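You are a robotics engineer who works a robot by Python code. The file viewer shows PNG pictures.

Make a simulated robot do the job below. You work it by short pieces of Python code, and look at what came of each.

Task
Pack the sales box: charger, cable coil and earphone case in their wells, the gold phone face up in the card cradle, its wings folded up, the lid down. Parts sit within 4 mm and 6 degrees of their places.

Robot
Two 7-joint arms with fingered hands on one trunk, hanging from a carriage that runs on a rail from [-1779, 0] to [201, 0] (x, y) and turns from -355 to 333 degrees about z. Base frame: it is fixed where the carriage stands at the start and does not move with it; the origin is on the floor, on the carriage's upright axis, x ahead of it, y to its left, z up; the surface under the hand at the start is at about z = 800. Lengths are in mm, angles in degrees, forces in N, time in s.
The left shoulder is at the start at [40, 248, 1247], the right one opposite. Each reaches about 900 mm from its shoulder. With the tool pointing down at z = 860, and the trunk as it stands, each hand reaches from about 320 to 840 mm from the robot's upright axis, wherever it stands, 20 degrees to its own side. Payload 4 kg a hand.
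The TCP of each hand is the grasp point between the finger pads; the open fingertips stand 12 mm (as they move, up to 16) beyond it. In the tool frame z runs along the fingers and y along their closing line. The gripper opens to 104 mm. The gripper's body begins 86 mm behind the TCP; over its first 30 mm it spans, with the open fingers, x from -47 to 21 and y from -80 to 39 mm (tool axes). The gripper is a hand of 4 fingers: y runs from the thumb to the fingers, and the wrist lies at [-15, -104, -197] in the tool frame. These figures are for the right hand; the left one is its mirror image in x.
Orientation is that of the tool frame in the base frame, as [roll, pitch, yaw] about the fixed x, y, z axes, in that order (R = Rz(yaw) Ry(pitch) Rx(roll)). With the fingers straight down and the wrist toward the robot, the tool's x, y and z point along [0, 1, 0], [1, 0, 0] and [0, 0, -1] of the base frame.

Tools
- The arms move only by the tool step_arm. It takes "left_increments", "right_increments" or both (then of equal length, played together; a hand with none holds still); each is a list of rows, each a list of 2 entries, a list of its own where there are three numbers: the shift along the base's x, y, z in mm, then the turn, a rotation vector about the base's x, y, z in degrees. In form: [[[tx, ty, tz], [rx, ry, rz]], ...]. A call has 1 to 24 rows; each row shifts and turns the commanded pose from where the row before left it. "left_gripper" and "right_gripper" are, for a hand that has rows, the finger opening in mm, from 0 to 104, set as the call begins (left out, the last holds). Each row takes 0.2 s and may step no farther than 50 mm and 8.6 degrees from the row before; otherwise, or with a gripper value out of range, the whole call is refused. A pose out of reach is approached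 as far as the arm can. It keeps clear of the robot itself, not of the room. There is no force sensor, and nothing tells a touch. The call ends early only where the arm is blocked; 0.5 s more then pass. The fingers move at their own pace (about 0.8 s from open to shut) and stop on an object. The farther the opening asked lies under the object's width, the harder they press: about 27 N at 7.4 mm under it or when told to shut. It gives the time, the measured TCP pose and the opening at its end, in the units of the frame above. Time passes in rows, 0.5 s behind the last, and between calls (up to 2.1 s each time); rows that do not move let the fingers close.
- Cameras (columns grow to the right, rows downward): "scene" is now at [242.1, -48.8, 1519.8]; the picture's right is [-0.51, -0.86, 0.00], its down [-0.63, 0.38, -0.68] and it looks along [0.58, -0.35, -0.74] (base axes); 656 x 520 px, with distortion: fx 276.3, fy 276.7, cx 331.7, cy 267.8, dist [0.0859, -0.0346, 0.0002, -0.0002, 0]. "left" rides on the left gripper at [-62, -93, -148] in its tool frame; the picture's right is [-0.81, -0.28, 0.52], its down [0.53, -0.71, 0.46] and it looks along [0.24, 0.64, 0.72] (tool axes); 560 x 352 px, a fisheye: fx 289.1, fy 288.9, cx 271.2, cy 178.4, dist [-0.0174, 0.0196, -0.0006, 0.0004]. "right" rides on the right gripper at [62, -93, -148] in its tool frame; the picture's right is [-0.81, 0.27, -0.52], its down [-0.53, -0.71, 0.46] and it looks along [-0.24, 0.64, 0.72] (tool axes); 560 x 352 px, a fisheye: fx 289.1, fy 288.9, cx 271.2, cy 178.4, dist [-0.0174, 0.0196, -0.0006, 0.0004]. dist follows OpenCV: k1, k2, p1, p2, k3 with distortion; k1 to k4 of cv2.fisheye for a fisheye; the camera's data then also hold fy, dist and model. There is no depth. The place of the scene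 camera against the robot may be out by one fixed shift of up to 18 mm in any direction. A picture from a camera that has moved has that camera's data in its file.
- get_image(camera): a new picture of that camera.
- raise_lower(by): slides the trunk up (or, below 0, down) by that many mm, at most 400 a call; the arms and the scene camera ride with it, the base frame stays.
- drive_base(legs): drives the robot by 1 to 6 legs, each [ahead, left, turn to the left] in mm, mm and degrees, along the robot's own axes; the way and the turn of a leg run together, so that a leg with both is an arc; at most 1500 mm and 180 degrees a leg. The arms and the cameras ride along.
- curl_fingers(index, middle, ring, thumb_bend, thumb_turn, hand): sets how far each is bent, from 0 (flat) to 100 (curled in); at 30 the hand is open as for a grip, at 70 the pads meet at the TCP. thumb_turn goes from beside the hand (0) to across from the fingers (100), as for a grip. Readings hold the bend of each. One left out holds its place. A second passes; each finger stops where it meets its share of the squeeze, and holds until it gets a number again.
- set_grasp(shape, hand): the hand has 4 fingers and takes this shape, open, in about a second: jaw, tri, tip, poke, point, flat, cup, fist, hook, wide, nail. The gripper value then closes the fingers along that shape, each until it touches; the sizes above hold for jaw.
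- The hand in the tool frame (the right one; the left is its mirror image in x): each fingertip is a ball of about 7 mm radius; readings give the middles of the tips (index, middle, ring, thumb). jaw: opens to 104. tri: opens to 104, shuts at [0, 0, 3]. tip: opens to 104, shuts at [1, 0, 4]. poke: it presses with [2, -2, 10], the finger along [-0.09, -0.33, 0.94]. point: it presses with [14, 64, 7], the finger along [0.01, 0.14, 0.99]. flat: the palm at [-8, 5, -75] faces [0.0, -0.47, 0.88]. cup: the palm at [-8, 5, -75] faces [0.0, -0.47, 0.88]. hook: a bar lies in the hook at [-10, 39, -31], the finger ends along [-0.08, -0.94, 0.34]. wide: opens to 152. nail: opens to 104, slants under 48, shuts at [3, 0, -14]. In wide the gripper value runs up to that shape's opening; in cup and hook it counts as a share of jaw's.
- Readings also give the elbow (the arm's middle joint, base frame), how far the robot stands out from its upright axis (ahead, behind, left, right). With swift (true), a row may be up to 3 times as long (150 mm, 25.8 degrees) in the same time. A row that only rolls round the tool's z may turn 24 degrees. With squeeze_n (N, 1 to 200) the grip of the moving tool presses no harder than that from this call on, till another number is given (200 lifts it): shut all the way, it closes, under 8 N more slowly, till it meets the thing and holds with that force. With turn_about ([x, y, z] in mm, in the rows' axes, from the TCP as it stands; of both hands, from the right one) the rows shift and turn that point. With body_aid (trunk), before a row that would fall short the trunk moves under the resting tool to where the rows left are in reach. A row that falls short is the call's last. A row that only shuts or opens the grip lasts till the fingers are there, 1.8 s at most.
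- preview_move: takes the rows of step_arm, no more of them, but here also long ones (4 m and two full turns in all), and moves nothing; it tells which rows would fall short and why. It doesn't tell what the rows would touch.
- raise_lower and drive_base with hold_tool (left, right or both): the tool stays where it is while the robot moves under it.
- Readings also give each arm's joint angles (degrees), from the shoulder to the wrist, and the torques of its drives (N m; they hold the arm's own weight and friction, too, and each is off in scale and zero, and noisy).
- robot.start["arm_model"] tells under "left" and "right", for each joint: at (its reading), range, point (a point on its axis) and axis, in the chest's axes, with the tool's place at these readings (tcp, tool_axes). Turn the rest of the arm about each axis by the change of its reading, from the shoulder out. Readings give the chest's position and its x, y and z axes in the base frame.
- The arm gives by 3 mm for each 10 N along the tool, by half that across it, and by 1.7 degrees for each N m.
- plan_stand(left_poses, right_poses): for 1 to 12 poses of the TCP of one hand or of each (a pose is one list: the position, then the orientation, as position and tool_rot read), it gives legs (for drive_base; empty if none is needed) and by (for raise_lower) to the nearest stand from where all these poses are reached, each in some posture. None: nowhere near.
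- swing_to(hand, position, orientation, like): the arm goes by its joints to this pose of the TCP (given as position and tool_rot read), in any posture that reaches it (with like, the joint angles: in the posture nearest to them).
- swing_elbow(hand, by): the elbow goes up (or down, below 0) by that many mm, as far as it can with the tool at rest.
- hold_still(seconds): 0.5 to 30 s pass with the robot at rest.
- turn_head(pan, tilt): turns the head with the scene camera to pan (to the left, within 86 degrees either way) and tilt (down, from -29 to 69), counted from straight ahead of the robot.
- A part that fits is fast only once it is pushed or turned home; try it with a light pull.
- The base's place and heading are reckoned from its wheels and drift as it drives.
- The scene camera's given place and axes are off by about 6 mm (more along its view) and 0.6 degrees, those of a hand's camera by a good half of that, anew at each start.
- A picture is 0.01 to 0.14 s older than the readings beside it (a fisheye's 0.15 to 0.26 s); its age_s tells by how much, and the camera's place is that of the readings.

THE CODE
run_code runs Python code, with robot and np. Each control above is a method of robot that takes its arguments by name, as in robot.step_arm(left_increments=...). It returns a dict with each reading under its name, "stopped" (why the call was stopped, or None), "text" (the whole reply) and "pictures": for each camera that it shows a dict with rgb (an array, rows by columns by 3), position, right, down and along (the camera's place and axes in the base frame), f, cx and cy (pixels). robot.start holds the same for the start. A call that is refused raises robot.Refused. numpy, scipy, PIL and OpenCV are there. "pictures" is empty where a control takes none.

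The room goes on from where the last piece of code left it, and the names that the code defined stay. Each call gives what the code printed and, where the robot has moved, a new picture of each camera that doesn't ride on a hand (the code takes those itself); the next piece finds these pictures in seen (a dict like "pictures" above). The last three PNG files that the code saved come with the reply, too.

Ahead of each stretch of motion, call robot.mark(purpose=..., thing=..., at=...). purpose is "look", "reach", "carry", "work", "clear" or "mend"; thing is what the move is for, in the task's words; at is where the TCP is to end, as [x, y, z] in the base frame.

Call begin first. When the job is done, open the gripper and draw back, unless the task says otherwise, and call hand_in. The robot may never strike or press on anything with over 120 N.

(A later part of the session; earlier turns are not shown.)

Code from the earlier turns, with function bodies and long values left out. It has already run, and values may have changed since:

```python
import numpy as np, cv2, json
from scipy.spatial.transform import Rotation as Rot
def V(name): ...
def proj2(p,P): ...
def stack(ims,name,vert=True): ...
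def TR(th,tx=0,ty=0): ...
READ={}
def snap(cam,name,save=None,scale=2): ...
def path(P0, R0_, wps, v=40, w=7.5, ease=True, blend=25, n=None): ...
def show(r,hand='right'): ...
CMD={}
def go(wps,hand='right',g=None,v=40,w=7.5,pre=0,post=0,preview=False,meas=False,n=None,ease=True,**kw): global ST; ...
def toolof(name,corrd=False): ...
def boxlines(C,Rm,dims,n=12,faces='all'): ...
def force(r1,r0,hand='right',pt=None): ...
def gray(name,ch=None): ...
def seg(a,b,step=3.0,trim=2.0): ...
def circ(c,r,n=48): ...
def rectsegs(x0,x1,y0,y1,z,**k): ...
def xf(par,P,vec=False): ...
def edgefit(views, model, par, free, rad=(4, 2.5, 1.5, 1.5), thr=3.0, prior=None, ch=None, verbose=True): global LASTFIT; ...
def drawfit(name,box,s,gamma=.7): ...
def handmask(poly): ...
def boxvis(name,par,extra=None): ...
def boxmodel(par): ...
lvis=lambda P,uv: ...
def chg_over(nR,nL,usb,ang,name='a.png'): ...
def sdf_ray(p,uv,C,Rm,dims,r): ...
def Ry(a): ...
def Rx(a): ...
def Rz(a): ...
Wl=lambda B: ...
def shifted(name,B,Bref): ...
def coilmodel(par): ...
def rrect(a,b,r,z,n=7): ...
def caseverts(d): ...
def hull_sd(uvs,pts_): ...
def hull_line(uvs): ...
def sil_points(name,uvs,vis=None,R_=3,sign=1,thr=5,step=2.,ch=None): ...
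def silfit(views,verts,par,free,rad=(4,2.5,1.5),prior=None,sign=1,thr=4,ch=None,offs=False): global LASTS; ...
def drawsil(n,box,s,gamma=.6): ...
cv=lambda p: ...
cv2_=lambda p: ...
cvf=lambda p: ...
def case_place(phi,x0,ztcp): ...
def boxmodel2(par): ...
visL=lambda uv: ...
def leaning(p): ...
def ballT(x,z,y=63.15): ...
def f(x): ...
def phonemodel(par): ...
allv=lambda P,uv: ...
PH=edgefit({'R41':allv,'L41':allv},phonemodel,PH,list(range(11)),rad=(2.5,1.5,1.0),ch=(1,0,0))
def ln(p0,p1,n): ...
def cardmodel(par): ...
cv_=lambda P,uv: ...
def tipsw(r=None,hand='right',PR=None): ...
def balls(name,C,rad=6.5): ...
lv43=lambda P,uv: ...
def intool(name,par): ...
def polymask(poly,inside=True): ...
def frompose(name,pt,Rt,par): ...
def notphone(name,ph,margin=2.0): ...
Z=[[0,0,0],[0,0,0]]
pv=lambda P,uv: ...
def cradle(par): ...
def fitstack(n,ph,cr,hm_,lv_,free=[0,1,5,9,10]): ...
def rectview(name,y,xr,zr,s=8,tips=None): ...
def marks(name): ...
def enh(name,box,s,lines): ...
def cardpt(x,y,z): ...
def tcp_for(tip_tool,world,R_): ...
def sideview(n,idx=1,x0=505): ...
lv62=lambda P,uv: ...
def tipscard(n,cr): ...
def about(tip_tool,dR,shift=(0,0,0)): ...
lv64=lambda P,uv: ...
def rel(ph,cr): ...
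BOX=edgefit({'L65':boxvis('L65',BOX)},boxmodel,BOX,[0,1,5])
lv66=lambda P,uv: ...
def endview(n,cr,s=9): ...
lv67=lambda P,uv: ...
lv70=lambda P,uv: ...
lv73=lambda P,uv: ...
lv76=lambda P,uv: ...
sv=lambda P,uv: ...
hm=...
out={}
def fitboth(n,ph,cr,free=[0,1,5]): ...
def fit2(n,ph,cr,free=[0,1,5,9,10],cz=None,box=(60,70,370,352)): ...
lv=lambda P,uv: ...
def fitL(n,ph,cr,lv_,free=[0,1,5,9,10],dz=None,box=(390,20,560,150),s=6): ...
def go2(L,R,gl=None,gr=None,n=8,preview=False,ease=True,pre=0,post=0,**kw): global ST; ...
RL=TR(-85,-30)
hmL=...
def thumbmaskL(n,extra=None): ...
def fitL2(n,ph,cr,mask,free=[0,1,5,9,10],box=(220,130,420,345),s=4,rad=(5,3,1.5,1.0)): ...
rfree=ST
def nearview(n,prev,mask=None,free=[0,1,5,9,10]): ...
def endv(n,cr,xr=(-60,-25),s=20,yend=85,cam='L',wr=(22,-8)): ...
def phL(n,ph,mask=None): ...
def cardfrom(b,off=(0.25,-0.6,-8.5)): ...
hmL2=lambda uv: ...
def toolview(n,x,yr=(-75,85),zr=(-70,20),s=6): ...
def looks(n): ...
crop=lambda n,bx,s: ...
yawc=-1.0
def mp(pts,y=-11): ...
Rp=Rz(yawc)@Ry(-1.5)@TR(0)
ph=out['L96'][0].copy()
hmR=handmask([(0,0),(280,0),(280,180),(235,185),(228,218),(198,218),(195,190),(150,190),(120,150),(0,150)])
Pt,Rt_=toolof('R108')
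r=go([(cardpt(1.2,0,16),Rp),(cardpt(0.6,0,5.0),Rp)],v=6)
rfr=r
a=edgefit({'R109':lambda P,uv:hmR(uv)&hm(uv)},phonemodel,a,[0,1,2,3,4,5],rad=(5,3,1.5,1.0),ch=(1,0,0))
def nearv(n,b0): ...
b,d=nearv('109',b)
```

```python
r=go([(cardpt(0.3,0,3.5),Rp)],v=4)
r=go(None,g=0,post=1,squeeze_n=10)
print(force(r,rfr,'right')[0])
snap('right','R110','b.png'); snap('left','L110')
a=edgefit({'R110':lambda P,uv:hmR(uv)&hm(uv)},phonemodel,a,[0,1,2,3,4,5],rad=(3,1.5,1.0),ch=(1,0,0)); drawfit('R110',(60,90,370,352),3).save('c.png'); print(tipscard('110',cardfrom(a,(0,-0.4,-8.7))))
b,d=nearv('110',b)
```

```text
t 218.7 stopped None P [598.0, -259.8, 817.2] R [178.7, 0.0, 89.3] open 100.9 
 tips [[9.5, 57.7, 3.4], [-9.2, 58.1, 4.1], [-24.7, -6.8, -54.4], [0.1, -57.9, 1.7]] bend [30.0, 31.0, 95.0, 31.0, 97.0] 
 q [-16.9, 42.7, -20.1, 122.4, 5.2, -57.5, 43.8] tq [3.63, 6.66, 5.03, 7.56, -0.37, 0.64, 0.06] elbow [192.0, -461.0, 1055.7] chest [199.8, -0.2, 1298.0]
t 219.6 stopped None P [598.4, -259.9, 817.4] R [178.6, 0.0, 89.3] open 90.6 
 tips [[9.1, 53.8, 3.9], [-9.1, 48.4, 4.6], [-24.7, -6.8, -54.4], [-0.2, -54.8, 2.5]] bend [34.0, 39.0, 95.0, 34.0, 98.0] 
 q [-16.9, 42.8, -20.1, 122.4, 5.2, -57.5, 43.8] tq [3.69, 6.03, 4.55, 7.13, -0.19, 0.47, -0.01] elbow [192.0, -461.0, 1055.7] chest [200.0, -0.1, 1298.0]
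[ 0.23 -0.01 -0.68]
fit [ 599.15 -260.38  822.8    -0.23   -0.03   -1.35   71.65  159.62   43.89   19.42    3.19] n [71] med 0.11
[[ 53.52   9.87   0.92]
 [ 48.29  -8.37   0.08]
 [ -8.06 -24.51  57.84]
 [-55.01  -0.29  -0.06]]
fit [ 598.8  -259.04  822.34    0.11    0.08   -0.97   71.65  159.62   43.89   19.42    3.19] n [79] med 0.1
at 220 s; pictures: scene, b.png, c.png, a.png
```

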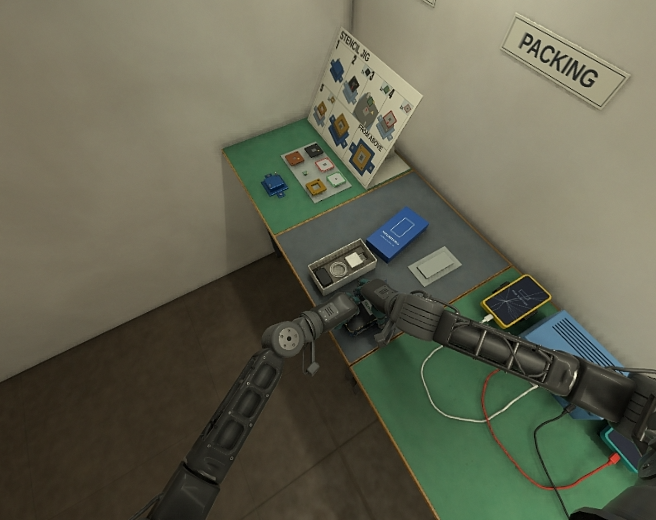

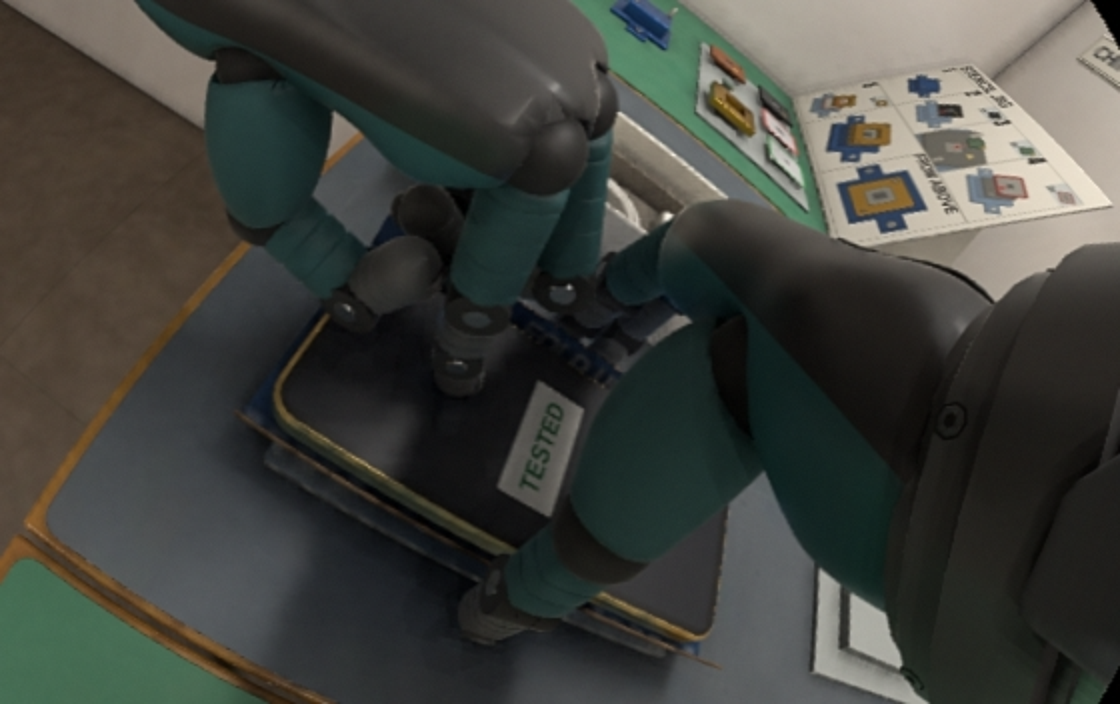

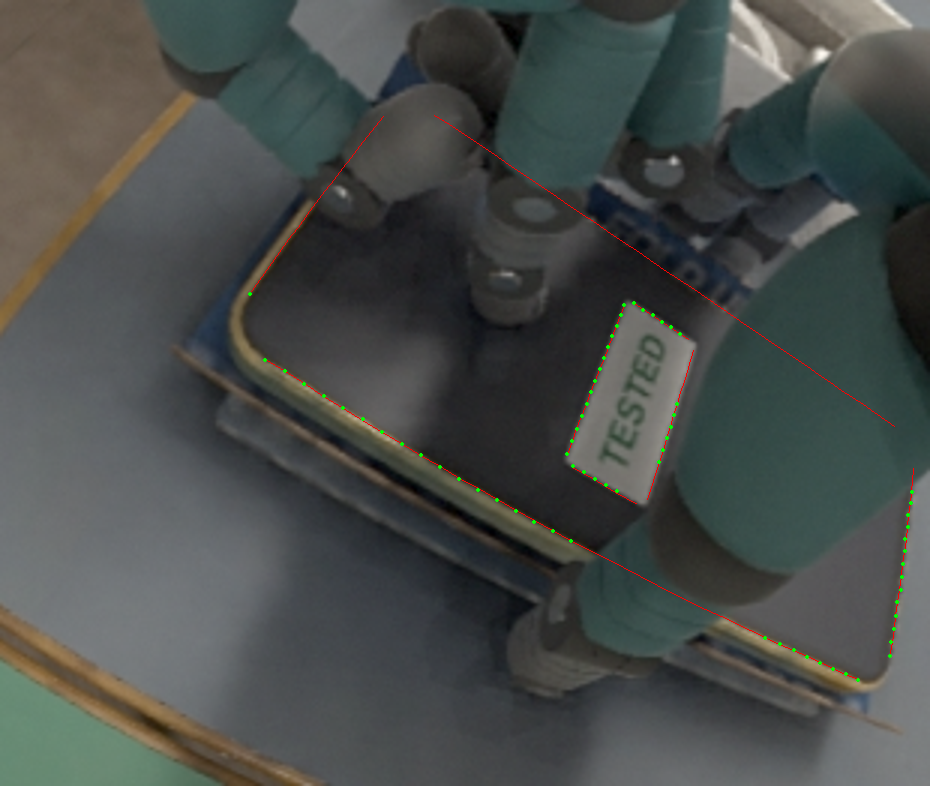

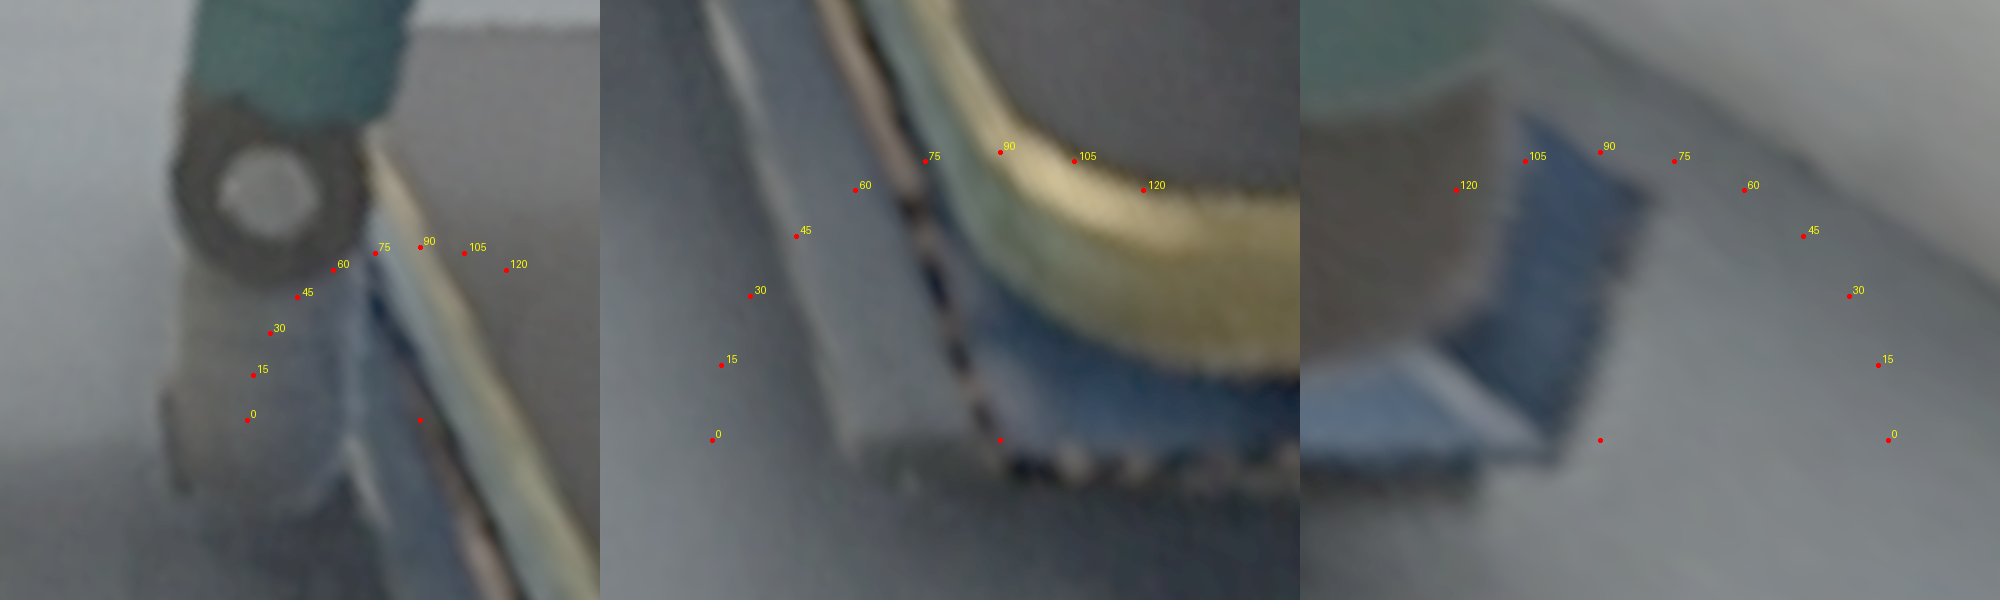

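```python
r=go(None,g=0,post=3)
snap('right','R111','b.png'); snap('left','L111')
b,d=nearv('111',b)
```

```text
t 220.7 stopped None P [598.1, -260.5, 818.3] R [178.4, 0.0, 89.1] open 80.8 
 tips [[9.0, 45.4, 4.7], [-9.0, 44.7, 3.7], [-25.0, -5.3, -64.4], [-0.3, -46.5, 4.2]] bend [40.0, 41.0, 100.0, 39.0, 99.0] 
 q [-17.0, 42.7, -20.1, 122.3, 5.0, -57.3, 43.8] tq [2.6, 5.65, 4.21, 7.34, -0.15, 0.46, 0.07] elbow [192.0, -461.0, 1055.7] chest [200.0, -0.2, 1298.0]
fit [ 598.73 -259.17  822.23    0.09    0.16   -1.     71.65  159.62   43.89   19.42    3.19] n [71] med 0.09
at 221 s; pictures: scene, b.png, a.png
```

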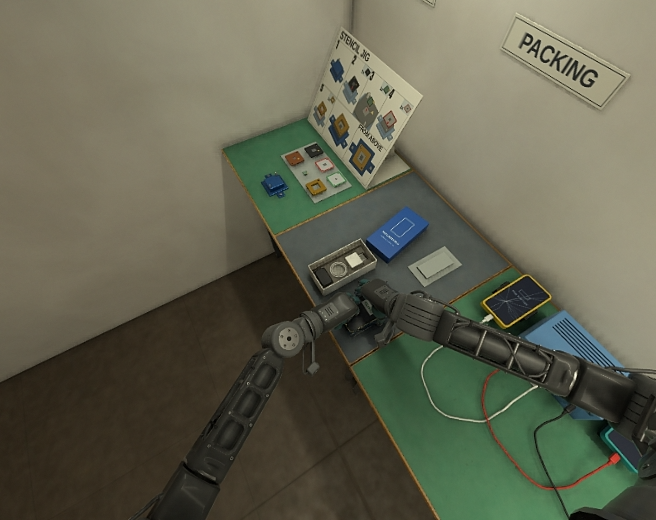

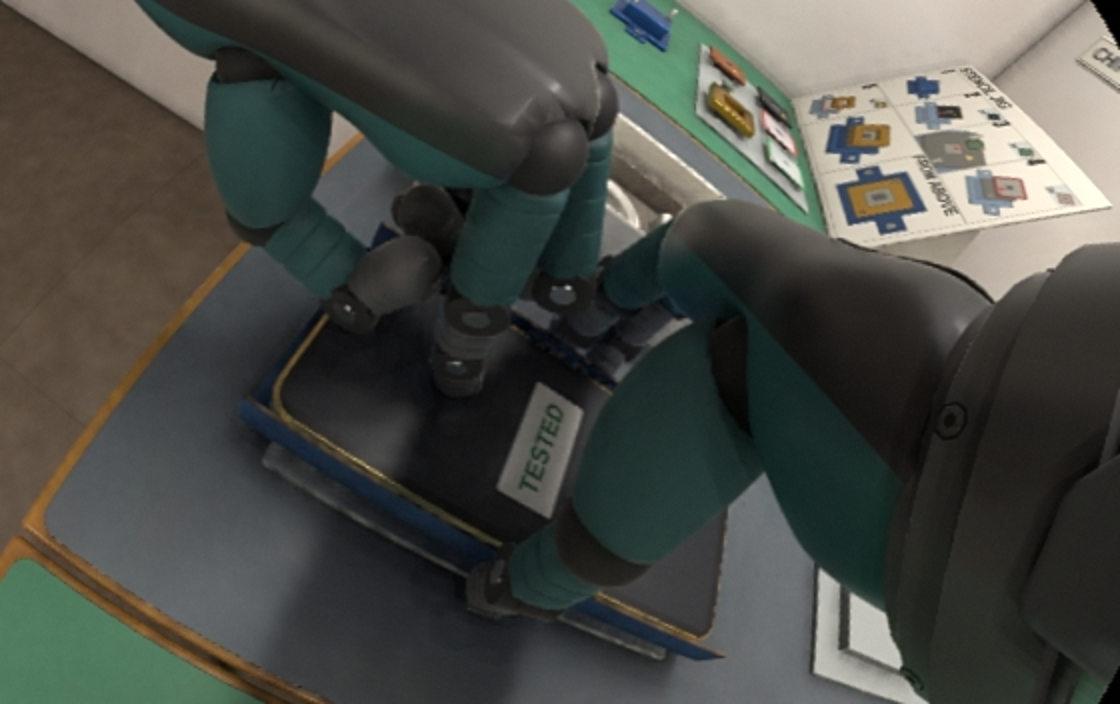

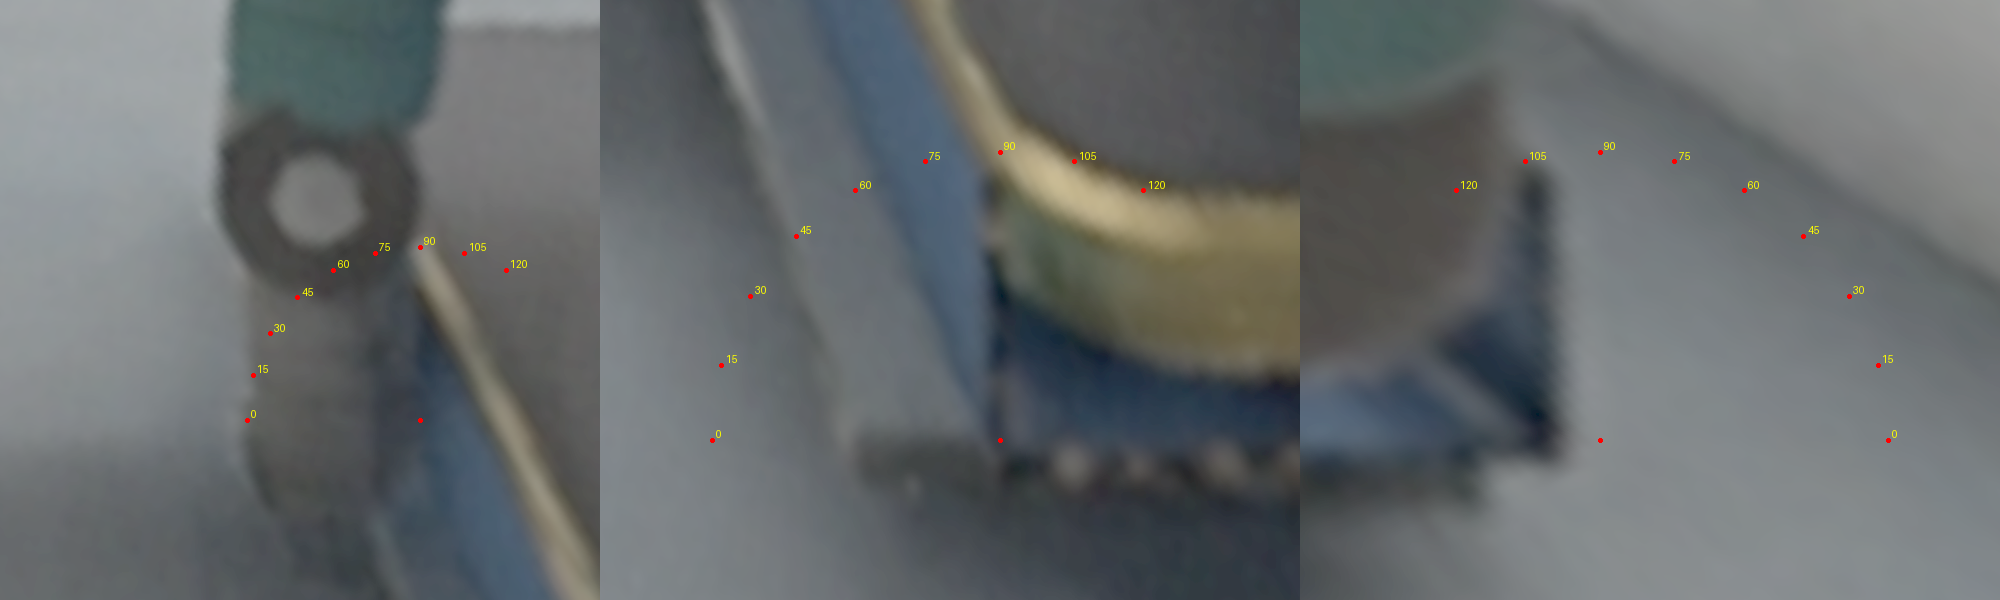

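```python
def phin(n,a0,mask):
    a=edgefit({'R'+n:lambda P,uv:mask(uv)},phonemodel,a0,[0,1,2,3,4,5],rad=(4,2.5,1.5,1.0),ch=(1,0,0)); Pt,Rt_=toolof('R'+n)
    Rm=Rot.from_euler('xyz',a[3:6],degrees=True).as_matrix(); pin=Rt_.T@(a[:3]-Pt); Rin=Rt_.T@Rm
    print(' phone in tool',pin.round(2),np.degrees(Rot.from_matrix(TR(0)@Rin).as_rotvec()).round(2)); return a,pin,Rin
def phguess(n,pin,Rin):
    Pt,Rt_=toolof('R'+n); return np.r_[Pt+Rt_@pin,Rot.from_matrix(Rt_@Rin).as_euler('xyz',degrees=True),PH[6:]]
a,pin,Rin=phin('111',a,lambda uv:hmR(uv)&hm(uv))
robot.mark(purpose="carry",thing="card cradle with the phone, into the box",at=[737,-260,857])
PL,_=CMD['left']; PR,_=CMD['right']
Lw=[(PL+[0,4,20],RL),((610,-198,862),RL),((660,-185,885),RL),((800,-190,882),RL)]
rowsL=path(*CMD['left'],Lw,1000,8,n=12); rowsR=[Z]*9+[[[0,0,1.5],[0,0,0]],[[0,0,2],[0,0,0]],[[0,0,1.5],[0,0,0]]]
print(np.array([r_[0] for r_ in rowsL]).cumsum(0).round())
print(robot.preview_move(left_increments=rowsL,right_increments=rowsR)['text'])
```

```text
fit [ 598.33 -259.13  823.13   -0.31    0.03   -1.29   71.65  159.62   43.89   19.42    3.19] n [71] med 0.1
 phone in tool [ 0.1   0.01 -5.04] [-0.1   1.53 -0.52]
[[  0.   2.   9.]
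 [  2.   8.  28.]
 [  8.  17.  49.]
 [ 29.  23.  58.]
 [ 50.  28.  68.]
 [ 73.  29.  71.]
 [ 97.  29.  70.]
 [121.  28.  70.]
 [144.  27.  69.]
 [168.  26.  69.]
 [188.  25.  68.]
 [198.  25.  68.]]
every row is in reach
left fingertips at the last pose, as now bent (base frame): [[798.0, -195.0, 881.0], [807.0, -162.0, 922.0], [822.0, -154.0, 927.0], [792.0, -166.0, 917.0]]
right fingertips at the last pose, as now bent (base frame): [[643.0, -252.0, 819.0], [643.0, -270.0, 820.0], [590.0, -284.0, 887.0], [552.0, -259.0, 817.0]]
at 221 s; pictures: scene
```

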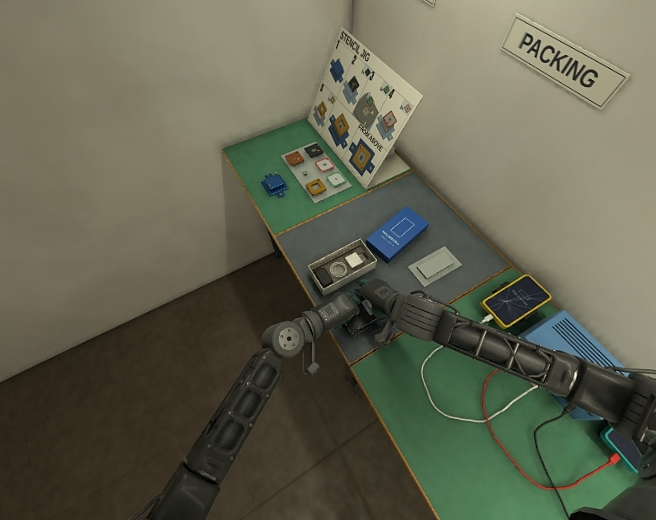

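```python
r=robot.step_arm(left_increments=rowsL,right_increments=rowsR); ST=r; show(r,'left'); show(r)
CMD['left']=(np.array(Lw[-1][0],float),RL); CMD['right']=(PR+[0,0,5],CMD['right'][1])
snap('right','R112','b.png'); snap('left','L112','a.png')
a,pin2,Rin2=phin('112',phguess('112',pin,Rin),hm); drawfit('R112',(60,90,370,352),3).save('c.png')
```

```text
t 223.7 stopped None P [799.1, -189.4, 882.2] R [150.1, -0.2, 4.9] open 0.0 
 tips [[-2.6, 1.0, 2.8], [8.8, -4.7, -47.0], [25.1, -7.6, -54.9], [-5.8, -3.4, -40.7]] bend [71.0, 93.0, 95.0, 100.0, 100.0] 
 q [56.5, -15.4, -47.9, 15.1, 109.4, -52.6, -98.3] tq [20.32, -5.92, 1.45, 7.78, 0.81, -0.3, -0.06] elbow [510.3, 135.9, 1146.5] chest [197.4, 1.6, 1297.3]
t 223.7 stopped None P [596.4, -259.4, 822.4] R [178.4, 0.0, 89.2] open 77.5 
 tips [[7.8, 43.9, 4.9], [-9.4, 43.4, 3.8], [-24.8, -4.3, -65.2], [0.0, -45.9, 2.8]] bend [41.0, 42.0, 100.0, 40.0, 99.0] 
 q [-17.2, 43.0, -19.8, 123.1, 5.2, -57.9, 43.9] tq [4.73, 6.79, 5.72, 8.26, -0.39, 0.66, 0.0] elbow [192.3, -459.7, 1052.6] chest [197.4, 1.6, 1297.3]
fit [ 594.42 -258.76  825.87    0.46    1.4    -1.5    71.65  159.62   43.89   19.42    3.19] n [93] med 0.1
 phone in tool [ 0.25 -1.36 -5.06] [ 0.57  2.7  -0.75]
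at 224 s; pictures: scene, b.png, a.png, c.png
```

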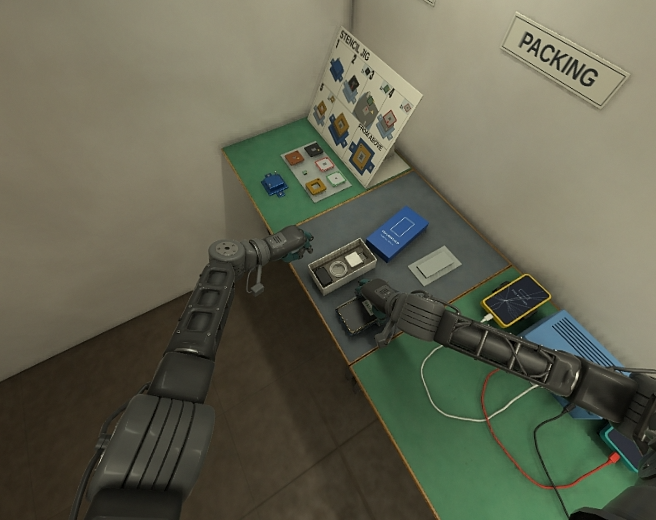

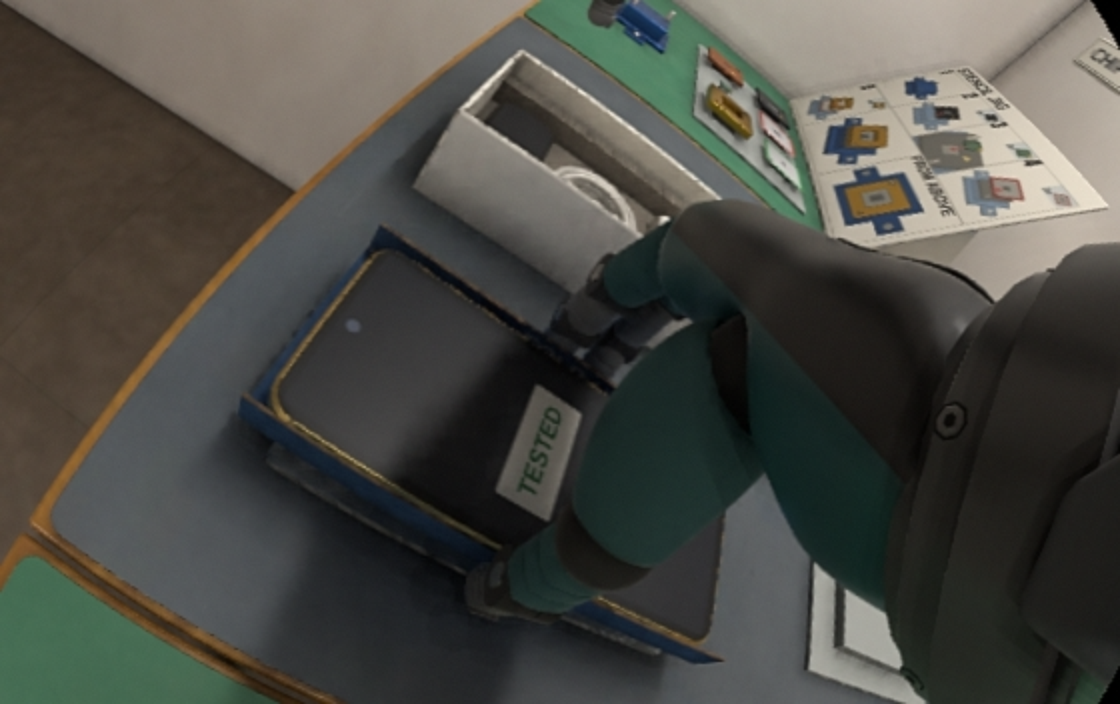

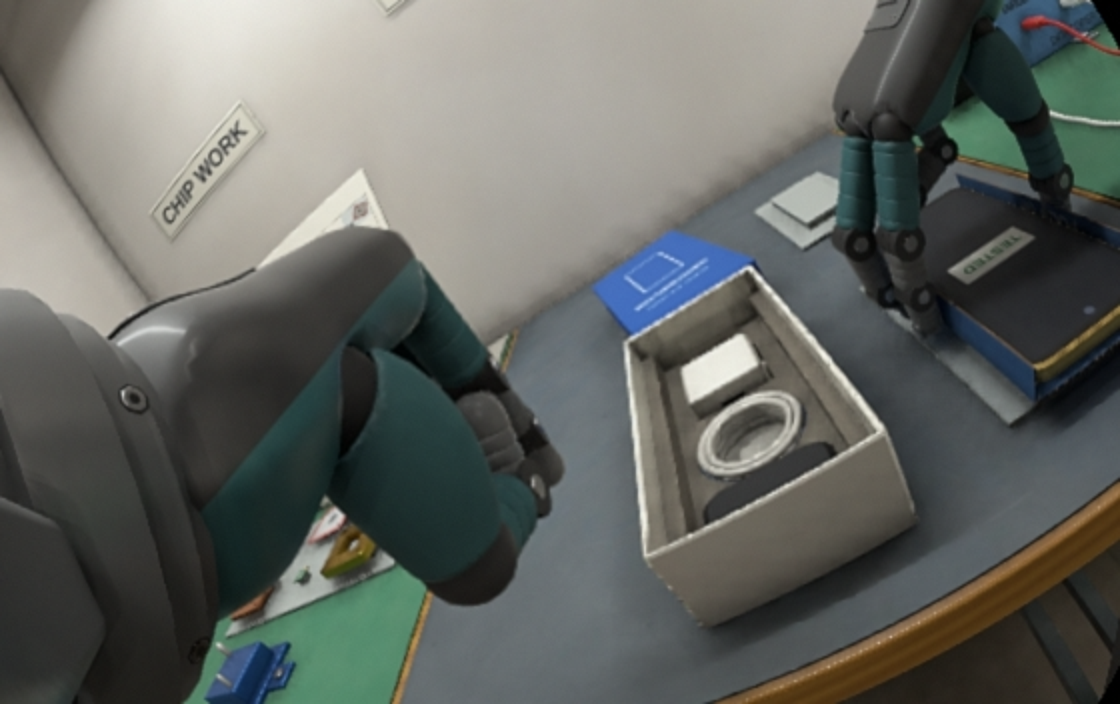

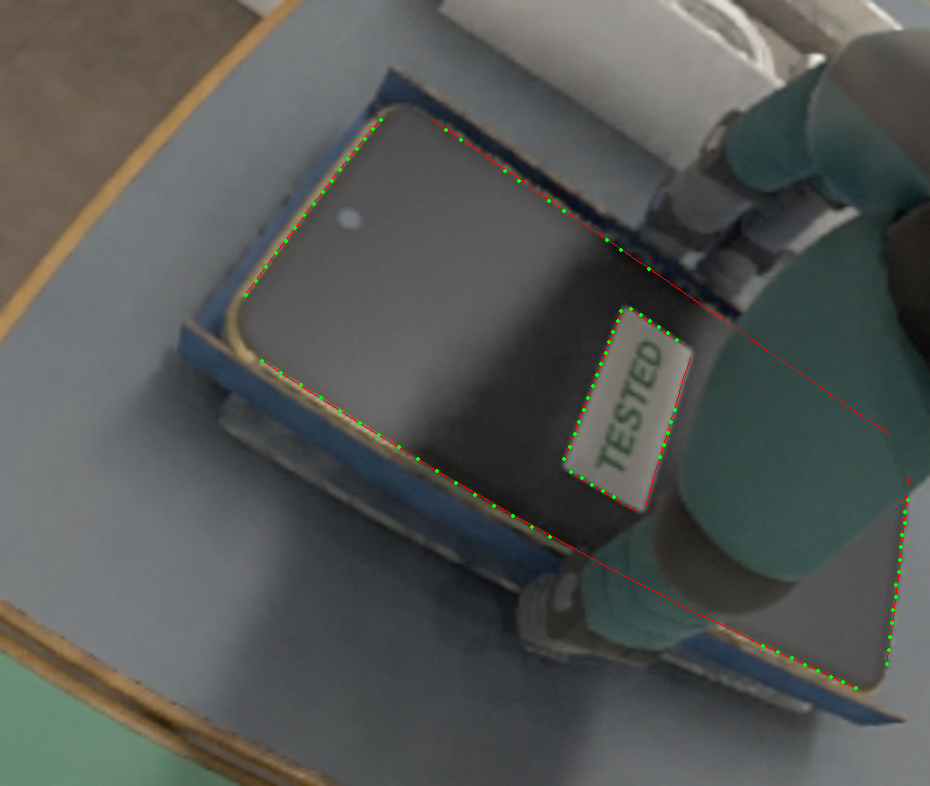

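```python
PR,Rr=CMD['right']
r=go([(PR+[0,0,20],Rr)],v=6)
snap('right','R113','b.png'); snap('left','L113','a.png')
a,pin3,Rin3=phin('113',phguess('113',pin2,Rin2),hm)
print(BOX)
```

```text
t 225.6 stopped None P [597.8, -260.1, 843.4] R [178.4, 0.0, 89.2] open 78.2 
 tips [[8.3, 44.7, 4.0], [-9.4, 43.4, 3.8], [-24.8, -4.3, -65.2], [0.0, -45.9, 2.8]] bend [41.0, 42.0, 100.0, 39.0, 99.0] 
 q [-17.0, 44.1, -18.5, 126.1, 7.1, -60.7, 43.6] tq [4.62, 7.02, 5.7, 7.82, -0.39, 0.65, -0.01] elbow [196.6, -469.9, 1058.6] chest [197.6, 1.4, 1297.3]
fit [ 595.88 -261.7   848.54    1.69    0.69   -1.25   71.65  159.62   43.89   19.42    3.19] n [92] med 0.1
 phone in tool [-0.27 -1.88 -4.94] [ 1.82  2.09 -0.37]
[ 737.68 -258.34  801.5     0.      0.      0.23]
at 226 s; pictures: scene, b.png, a.png
```

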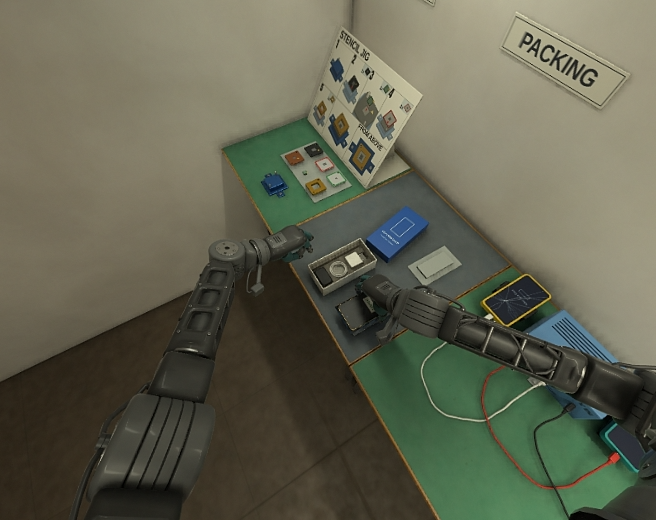

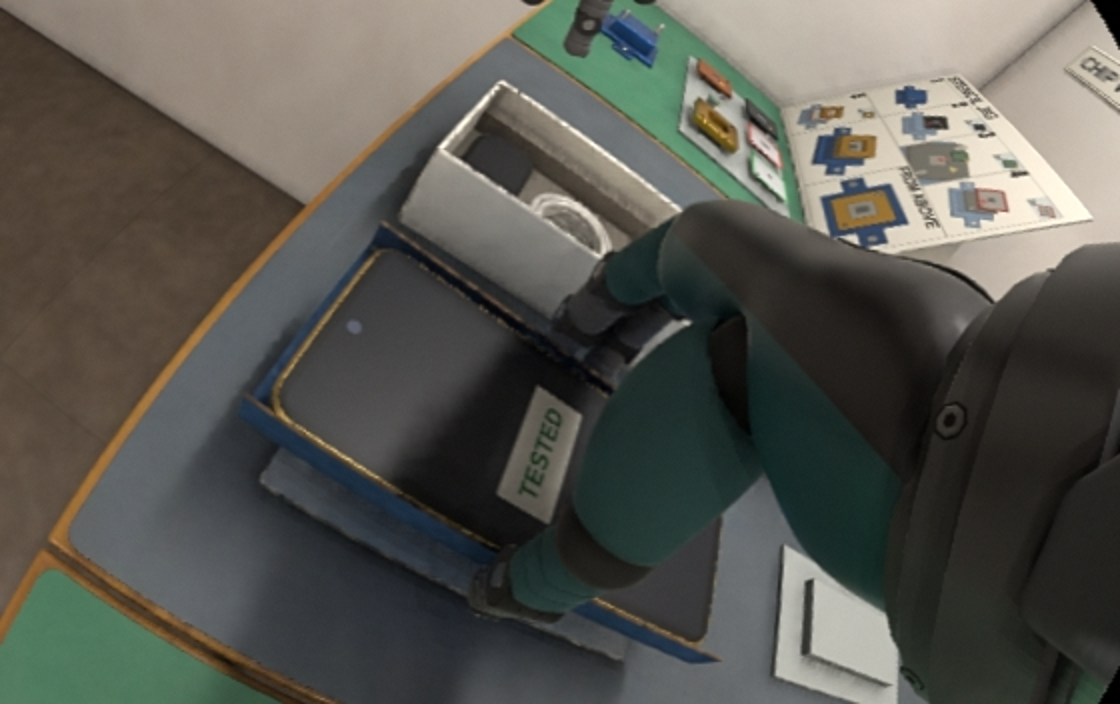

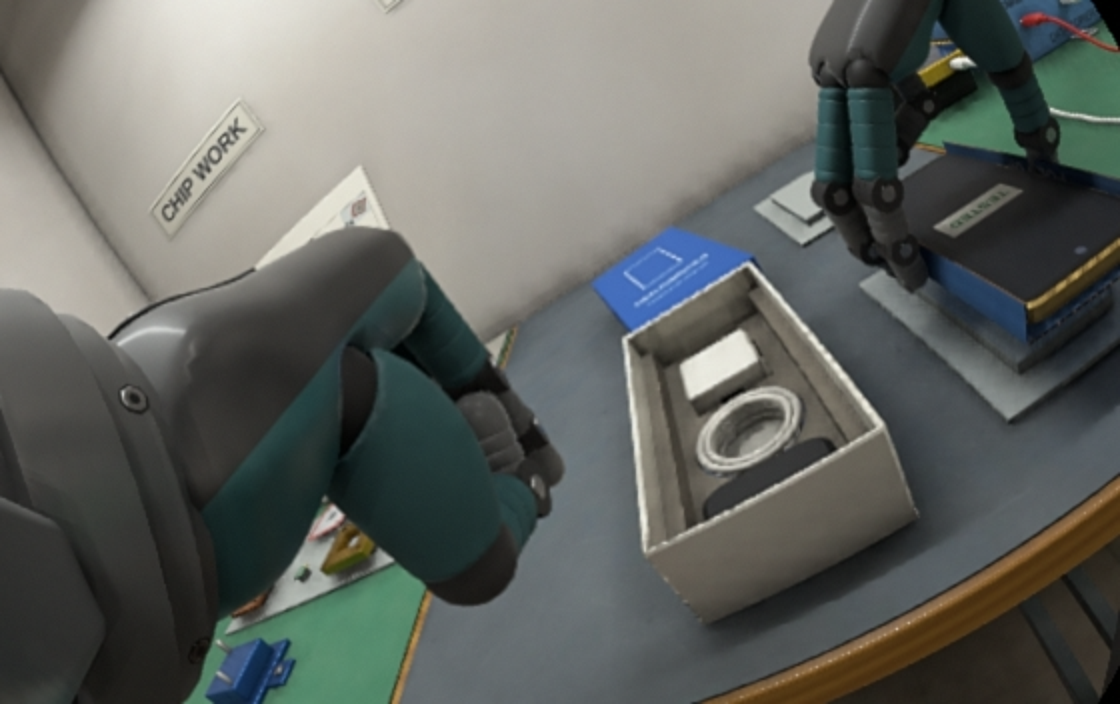

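```python
WELLS=[]
bx=BOX.copy(); bx[1]=-260
bL=edgefit({'L113':lambda P,uv:np.ones(len(uv),bool)},boxmodel,bx,[0,1,2,3,4,5],rad=(5,3,1.5,1.0),ch=(1,1,1)); f1=drawfit('L113',(290,110,480,320),4)
bL2=edgefit({'L113':lambda P,uv:np.ones(len(uv),bool)},boxmodel,bx,[0,1,2,5],rad=(5,3,1.5,1.0),ch=(1,1,1))
bR=edgefit({'R113':lambda P,uv:hm(uv)},boxmodel,bx,[0,1,5],rad=(5,3,1.5,1.0),ch=(1,1,1)); f2=drawfit('R113',(180,20,370,170),5)
stack([f1,f2],'a.png',False); print(toolof('R113')[0],CMD['right'][0])
```

```text
fit [ 737.36 -260.98  800.11    0.07    0.06    0.26] n [164] med 0.1
fit [ 737.41 -261.23  800.02    0.      0.      0.26] n [164] med 0.1
fit [ 742.32 -261.72  801.5     0.      0.      0.56] n [88] med 0.31
[ 597.89 -261.47  843.64] [ 598.9  -258.41  842.  ]
at 226 s; pictures: a.png
```

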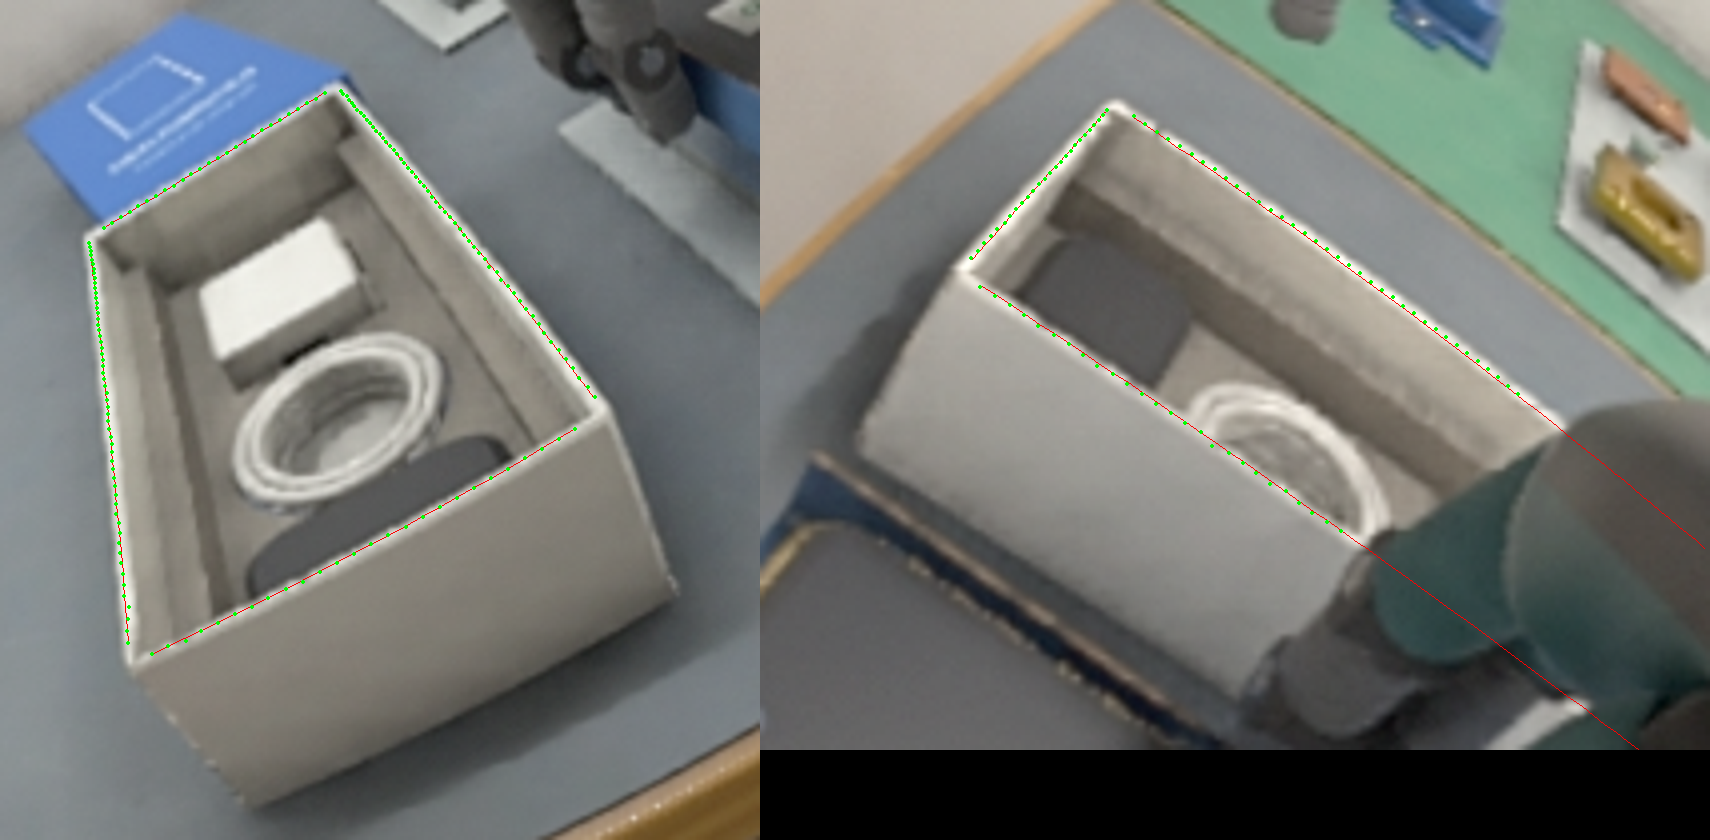

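```python
def toolfor(Pph,Rph,pin_,Rin_):
    Rt=Rph@Rin_.T; return np.array(Pph,float)-Rt@pin_,Rt
Rph=Rz(0.26)@Rx(-5.0)
Ph,Rh=toolfor((737.4,-259.6,847+14.5+8.7),Rph,pin3,Rin3); print(Ph)
PR,Rr=CMD['right']; Rmid=Rot.from_matrix(Rr)*Rot.from_rotvec(0.3*(Rot.from_matrix(Rr).inv()*Rot.from_matrix(Rh)).as_rotvec())
wps=[((604,-259,862),Rr),((640,-260,871),Rmid.as_matrix()),((715,-260,870),Rh),(Ph,Rh)]
go(wps,v=16,w=3,preview=True)
r=go(wps,v=16,w=3)
snap('right','R114','b.png'); snap('left','L114','a.png')
a,pin4,Rin4=phin('114',phguess('114',pin3,Rin3),hm)
```

```text
[ 739.46 -259.89  865.33]
12 every row is in reach
right fingertips at the last pose, as now bent (base frame): [[782.0, -253.0, 863.0], [783.0, -270.0, 865.0], [732.0, -278.0, 933.0], [693.0, -262.0, 861.0]]
t 228.5 stopped None P [739.4, -261.7, 866.3] R [177.6, 6.9, 90.6] open 78.2 
 tips [[8.3, 44.7, 4.0], [-9.4, 43.4, 3.8], [-24.8, -4.3, -65.2], [0.0, -45.9, 2.8]] bend [41.0, 42.0, 100.0, 39.0, 99.0] 
 q [11.5, 34.6, -27.5, 106.0, 10.2, -67.9, 31.8] tq [9.95, 5.44, 6.47, 7.84, -0.45, 0.68, 0.08] elbow [319.1, -421.4, 1034.7] chest [198.3, 0.2, 1296.6]
fit [ 737.08 -260.58  869.5    -5.14   -0.01    0.13   71.65  159.62   43.89   19.42    3.19] n [96] med 0.1
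 phone in tool [-0.16 -1.97 -4.84] [ 1.84  2.25 -0.31]
at 228 s; pictures: scene, b.png, a.png
```

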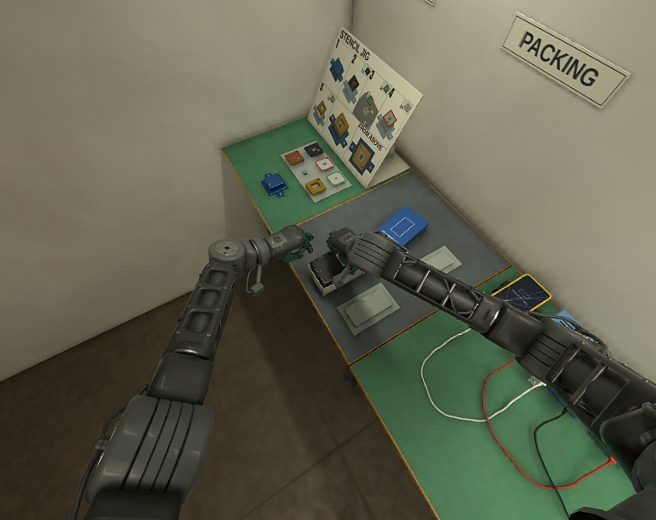

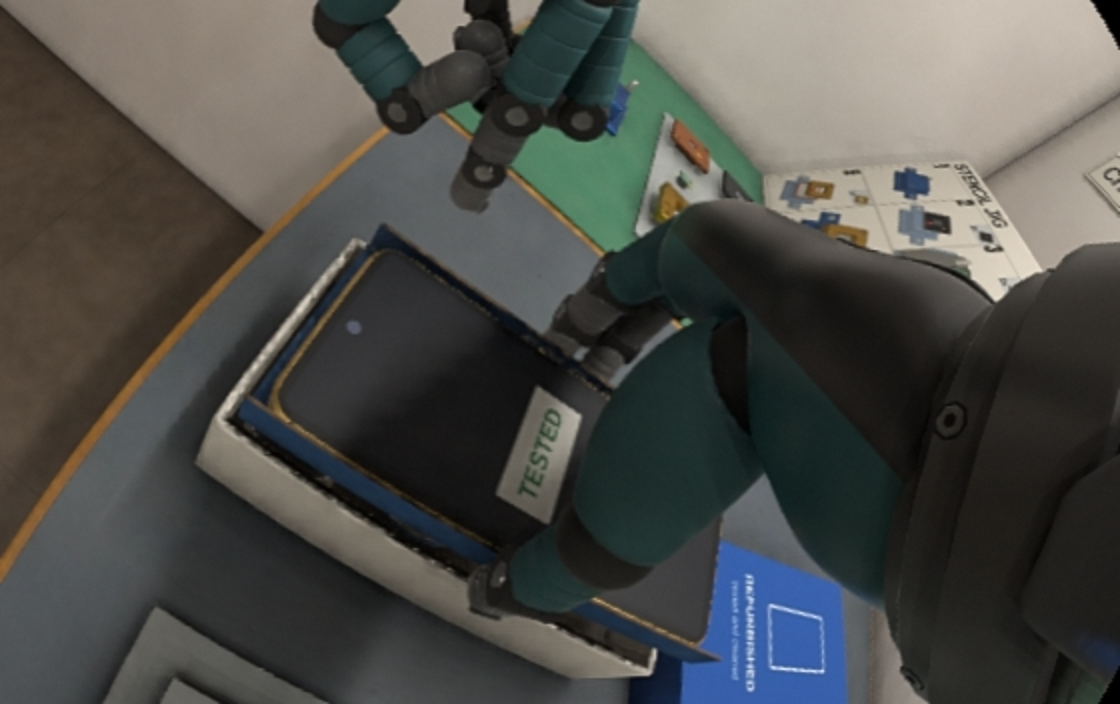

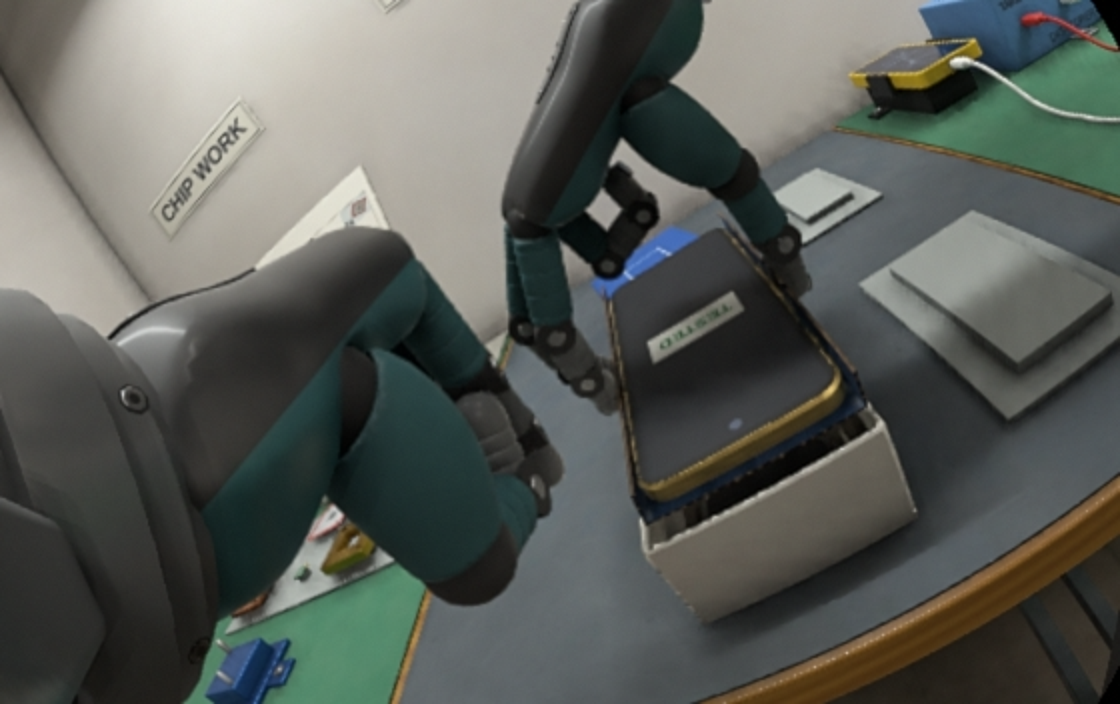

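```python
def box2(par):
    M=[(a,b,'r') for a,b in rectsegs(-42.1,42.1,-87.1,87.1,45.5,trim=3)]
    return [(xf(par,a),xf(par,b,True),k) for a,b,k in M]
def cradlehull(ph):
    Rm=Rot.from_euler('xyz',ph[3:6],degrees=True).as_matrix()
    return np.array([ph[:3]+Rm@[sx*41,sy*85.5-0.3,z] for sx in(-1,1) for sy in(-1,1) for z in(-9.6,6)])
def relbox(n,aR,bL_,show_=True):
    hR=proj2(V('R'+n),cradlehull(aR))
    b0=bL_.copy(); b0[2]=801.5
    bR=edgefit({'R'+n:lambda P,uv:hm(uv)&(hull_sd(hR,uv)>2)},box2,b0,[0,1,2,5],rad=(4,2.5,1.5,1.0),ch=(1,1,1)); f1=drawfit('R'+n,(80,100,380,352),3)
    T=proj2(V('L'+n),tipsw(READ['L'+n]))
    mk=lambda uv:(uv[:,1]>128)|(uv[:,0]>335)
    g=aR.copy(); g[:3]+=bL_[:3]-np.r_[bR[:3]]
    aL=edgefit({'L'+n:lambda P,uv:mk(uv)},phonemodel,g,[0,1,2,3,4,5],rad=(3,1.5,1.0),ch=(1,0,0)); f2=drawfit('L'+n,(280,95,480,320),3)
    hL=proj2(V('L'+n),cradlehull(aL))
    # the left camera has not moved: carry the box over by its picture position
    bL3=edgefit({'L'+n:lambda P,uv:(hull_sd(hL,uv)>2)},box2,bL_,[0,1],rad=(3,1.5,1.0),ch=(1,1,1),prior=[3,3]); f3=drawfit('L'+n,(280,95,480,320),3)
    for nm,a_,b_ in (('R',aR,bR),('L',aL,bL3)):
        Rm=Rot.from_euler('xyz',a_[3:6],degrees=True).as_matrix(); Rb=Rz(b_[5])
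        C=np.array([a_[:3]+Rm@[sx*40.5,sy*85-0.3,-9.5] for sy in(1,-1) for sx in(-1,1)])
        print(nm,'floor corners in box frame (z over rim)\n',((C-b_[:3])@Rb-[0,0,45.5]).round(1))
    stack([f1,f2,f3],'a.png',False); return bR,aL,bL3
bR,aL,bL3=relbox('114',a,bL2)
```

```text
fit [ 736.74 -258.69  802.39    0.      0.      0.34] n [64] med 0.21
fit [ 735.41 -265.12  867.35   -5.39    0.      0.07   71.65  159.62   43.89   19.42    3.19] n [145] med 0.19
fit [ 737.07 -261.29  800.02    0.      0.      0.26] n [32] med 0.11
R floor corners in box frame (z over rim)
 [[-39.9  81.8   4.6]
 [ 41.1  81.5   4.6]
 [-40.5 -87.6  19.8]
 [ 40.5 -87.8  19.8]]
L floor corners in box frame (z over rim)
 [[-41.9  79.7   4.4]
 [ 39.1  79.5   4.4]
 [-42.5 -89.5  20.4]
 [ 38.5 -89.8  20.4]]
at 228 s; pictures: none, as the robot has not moved
```

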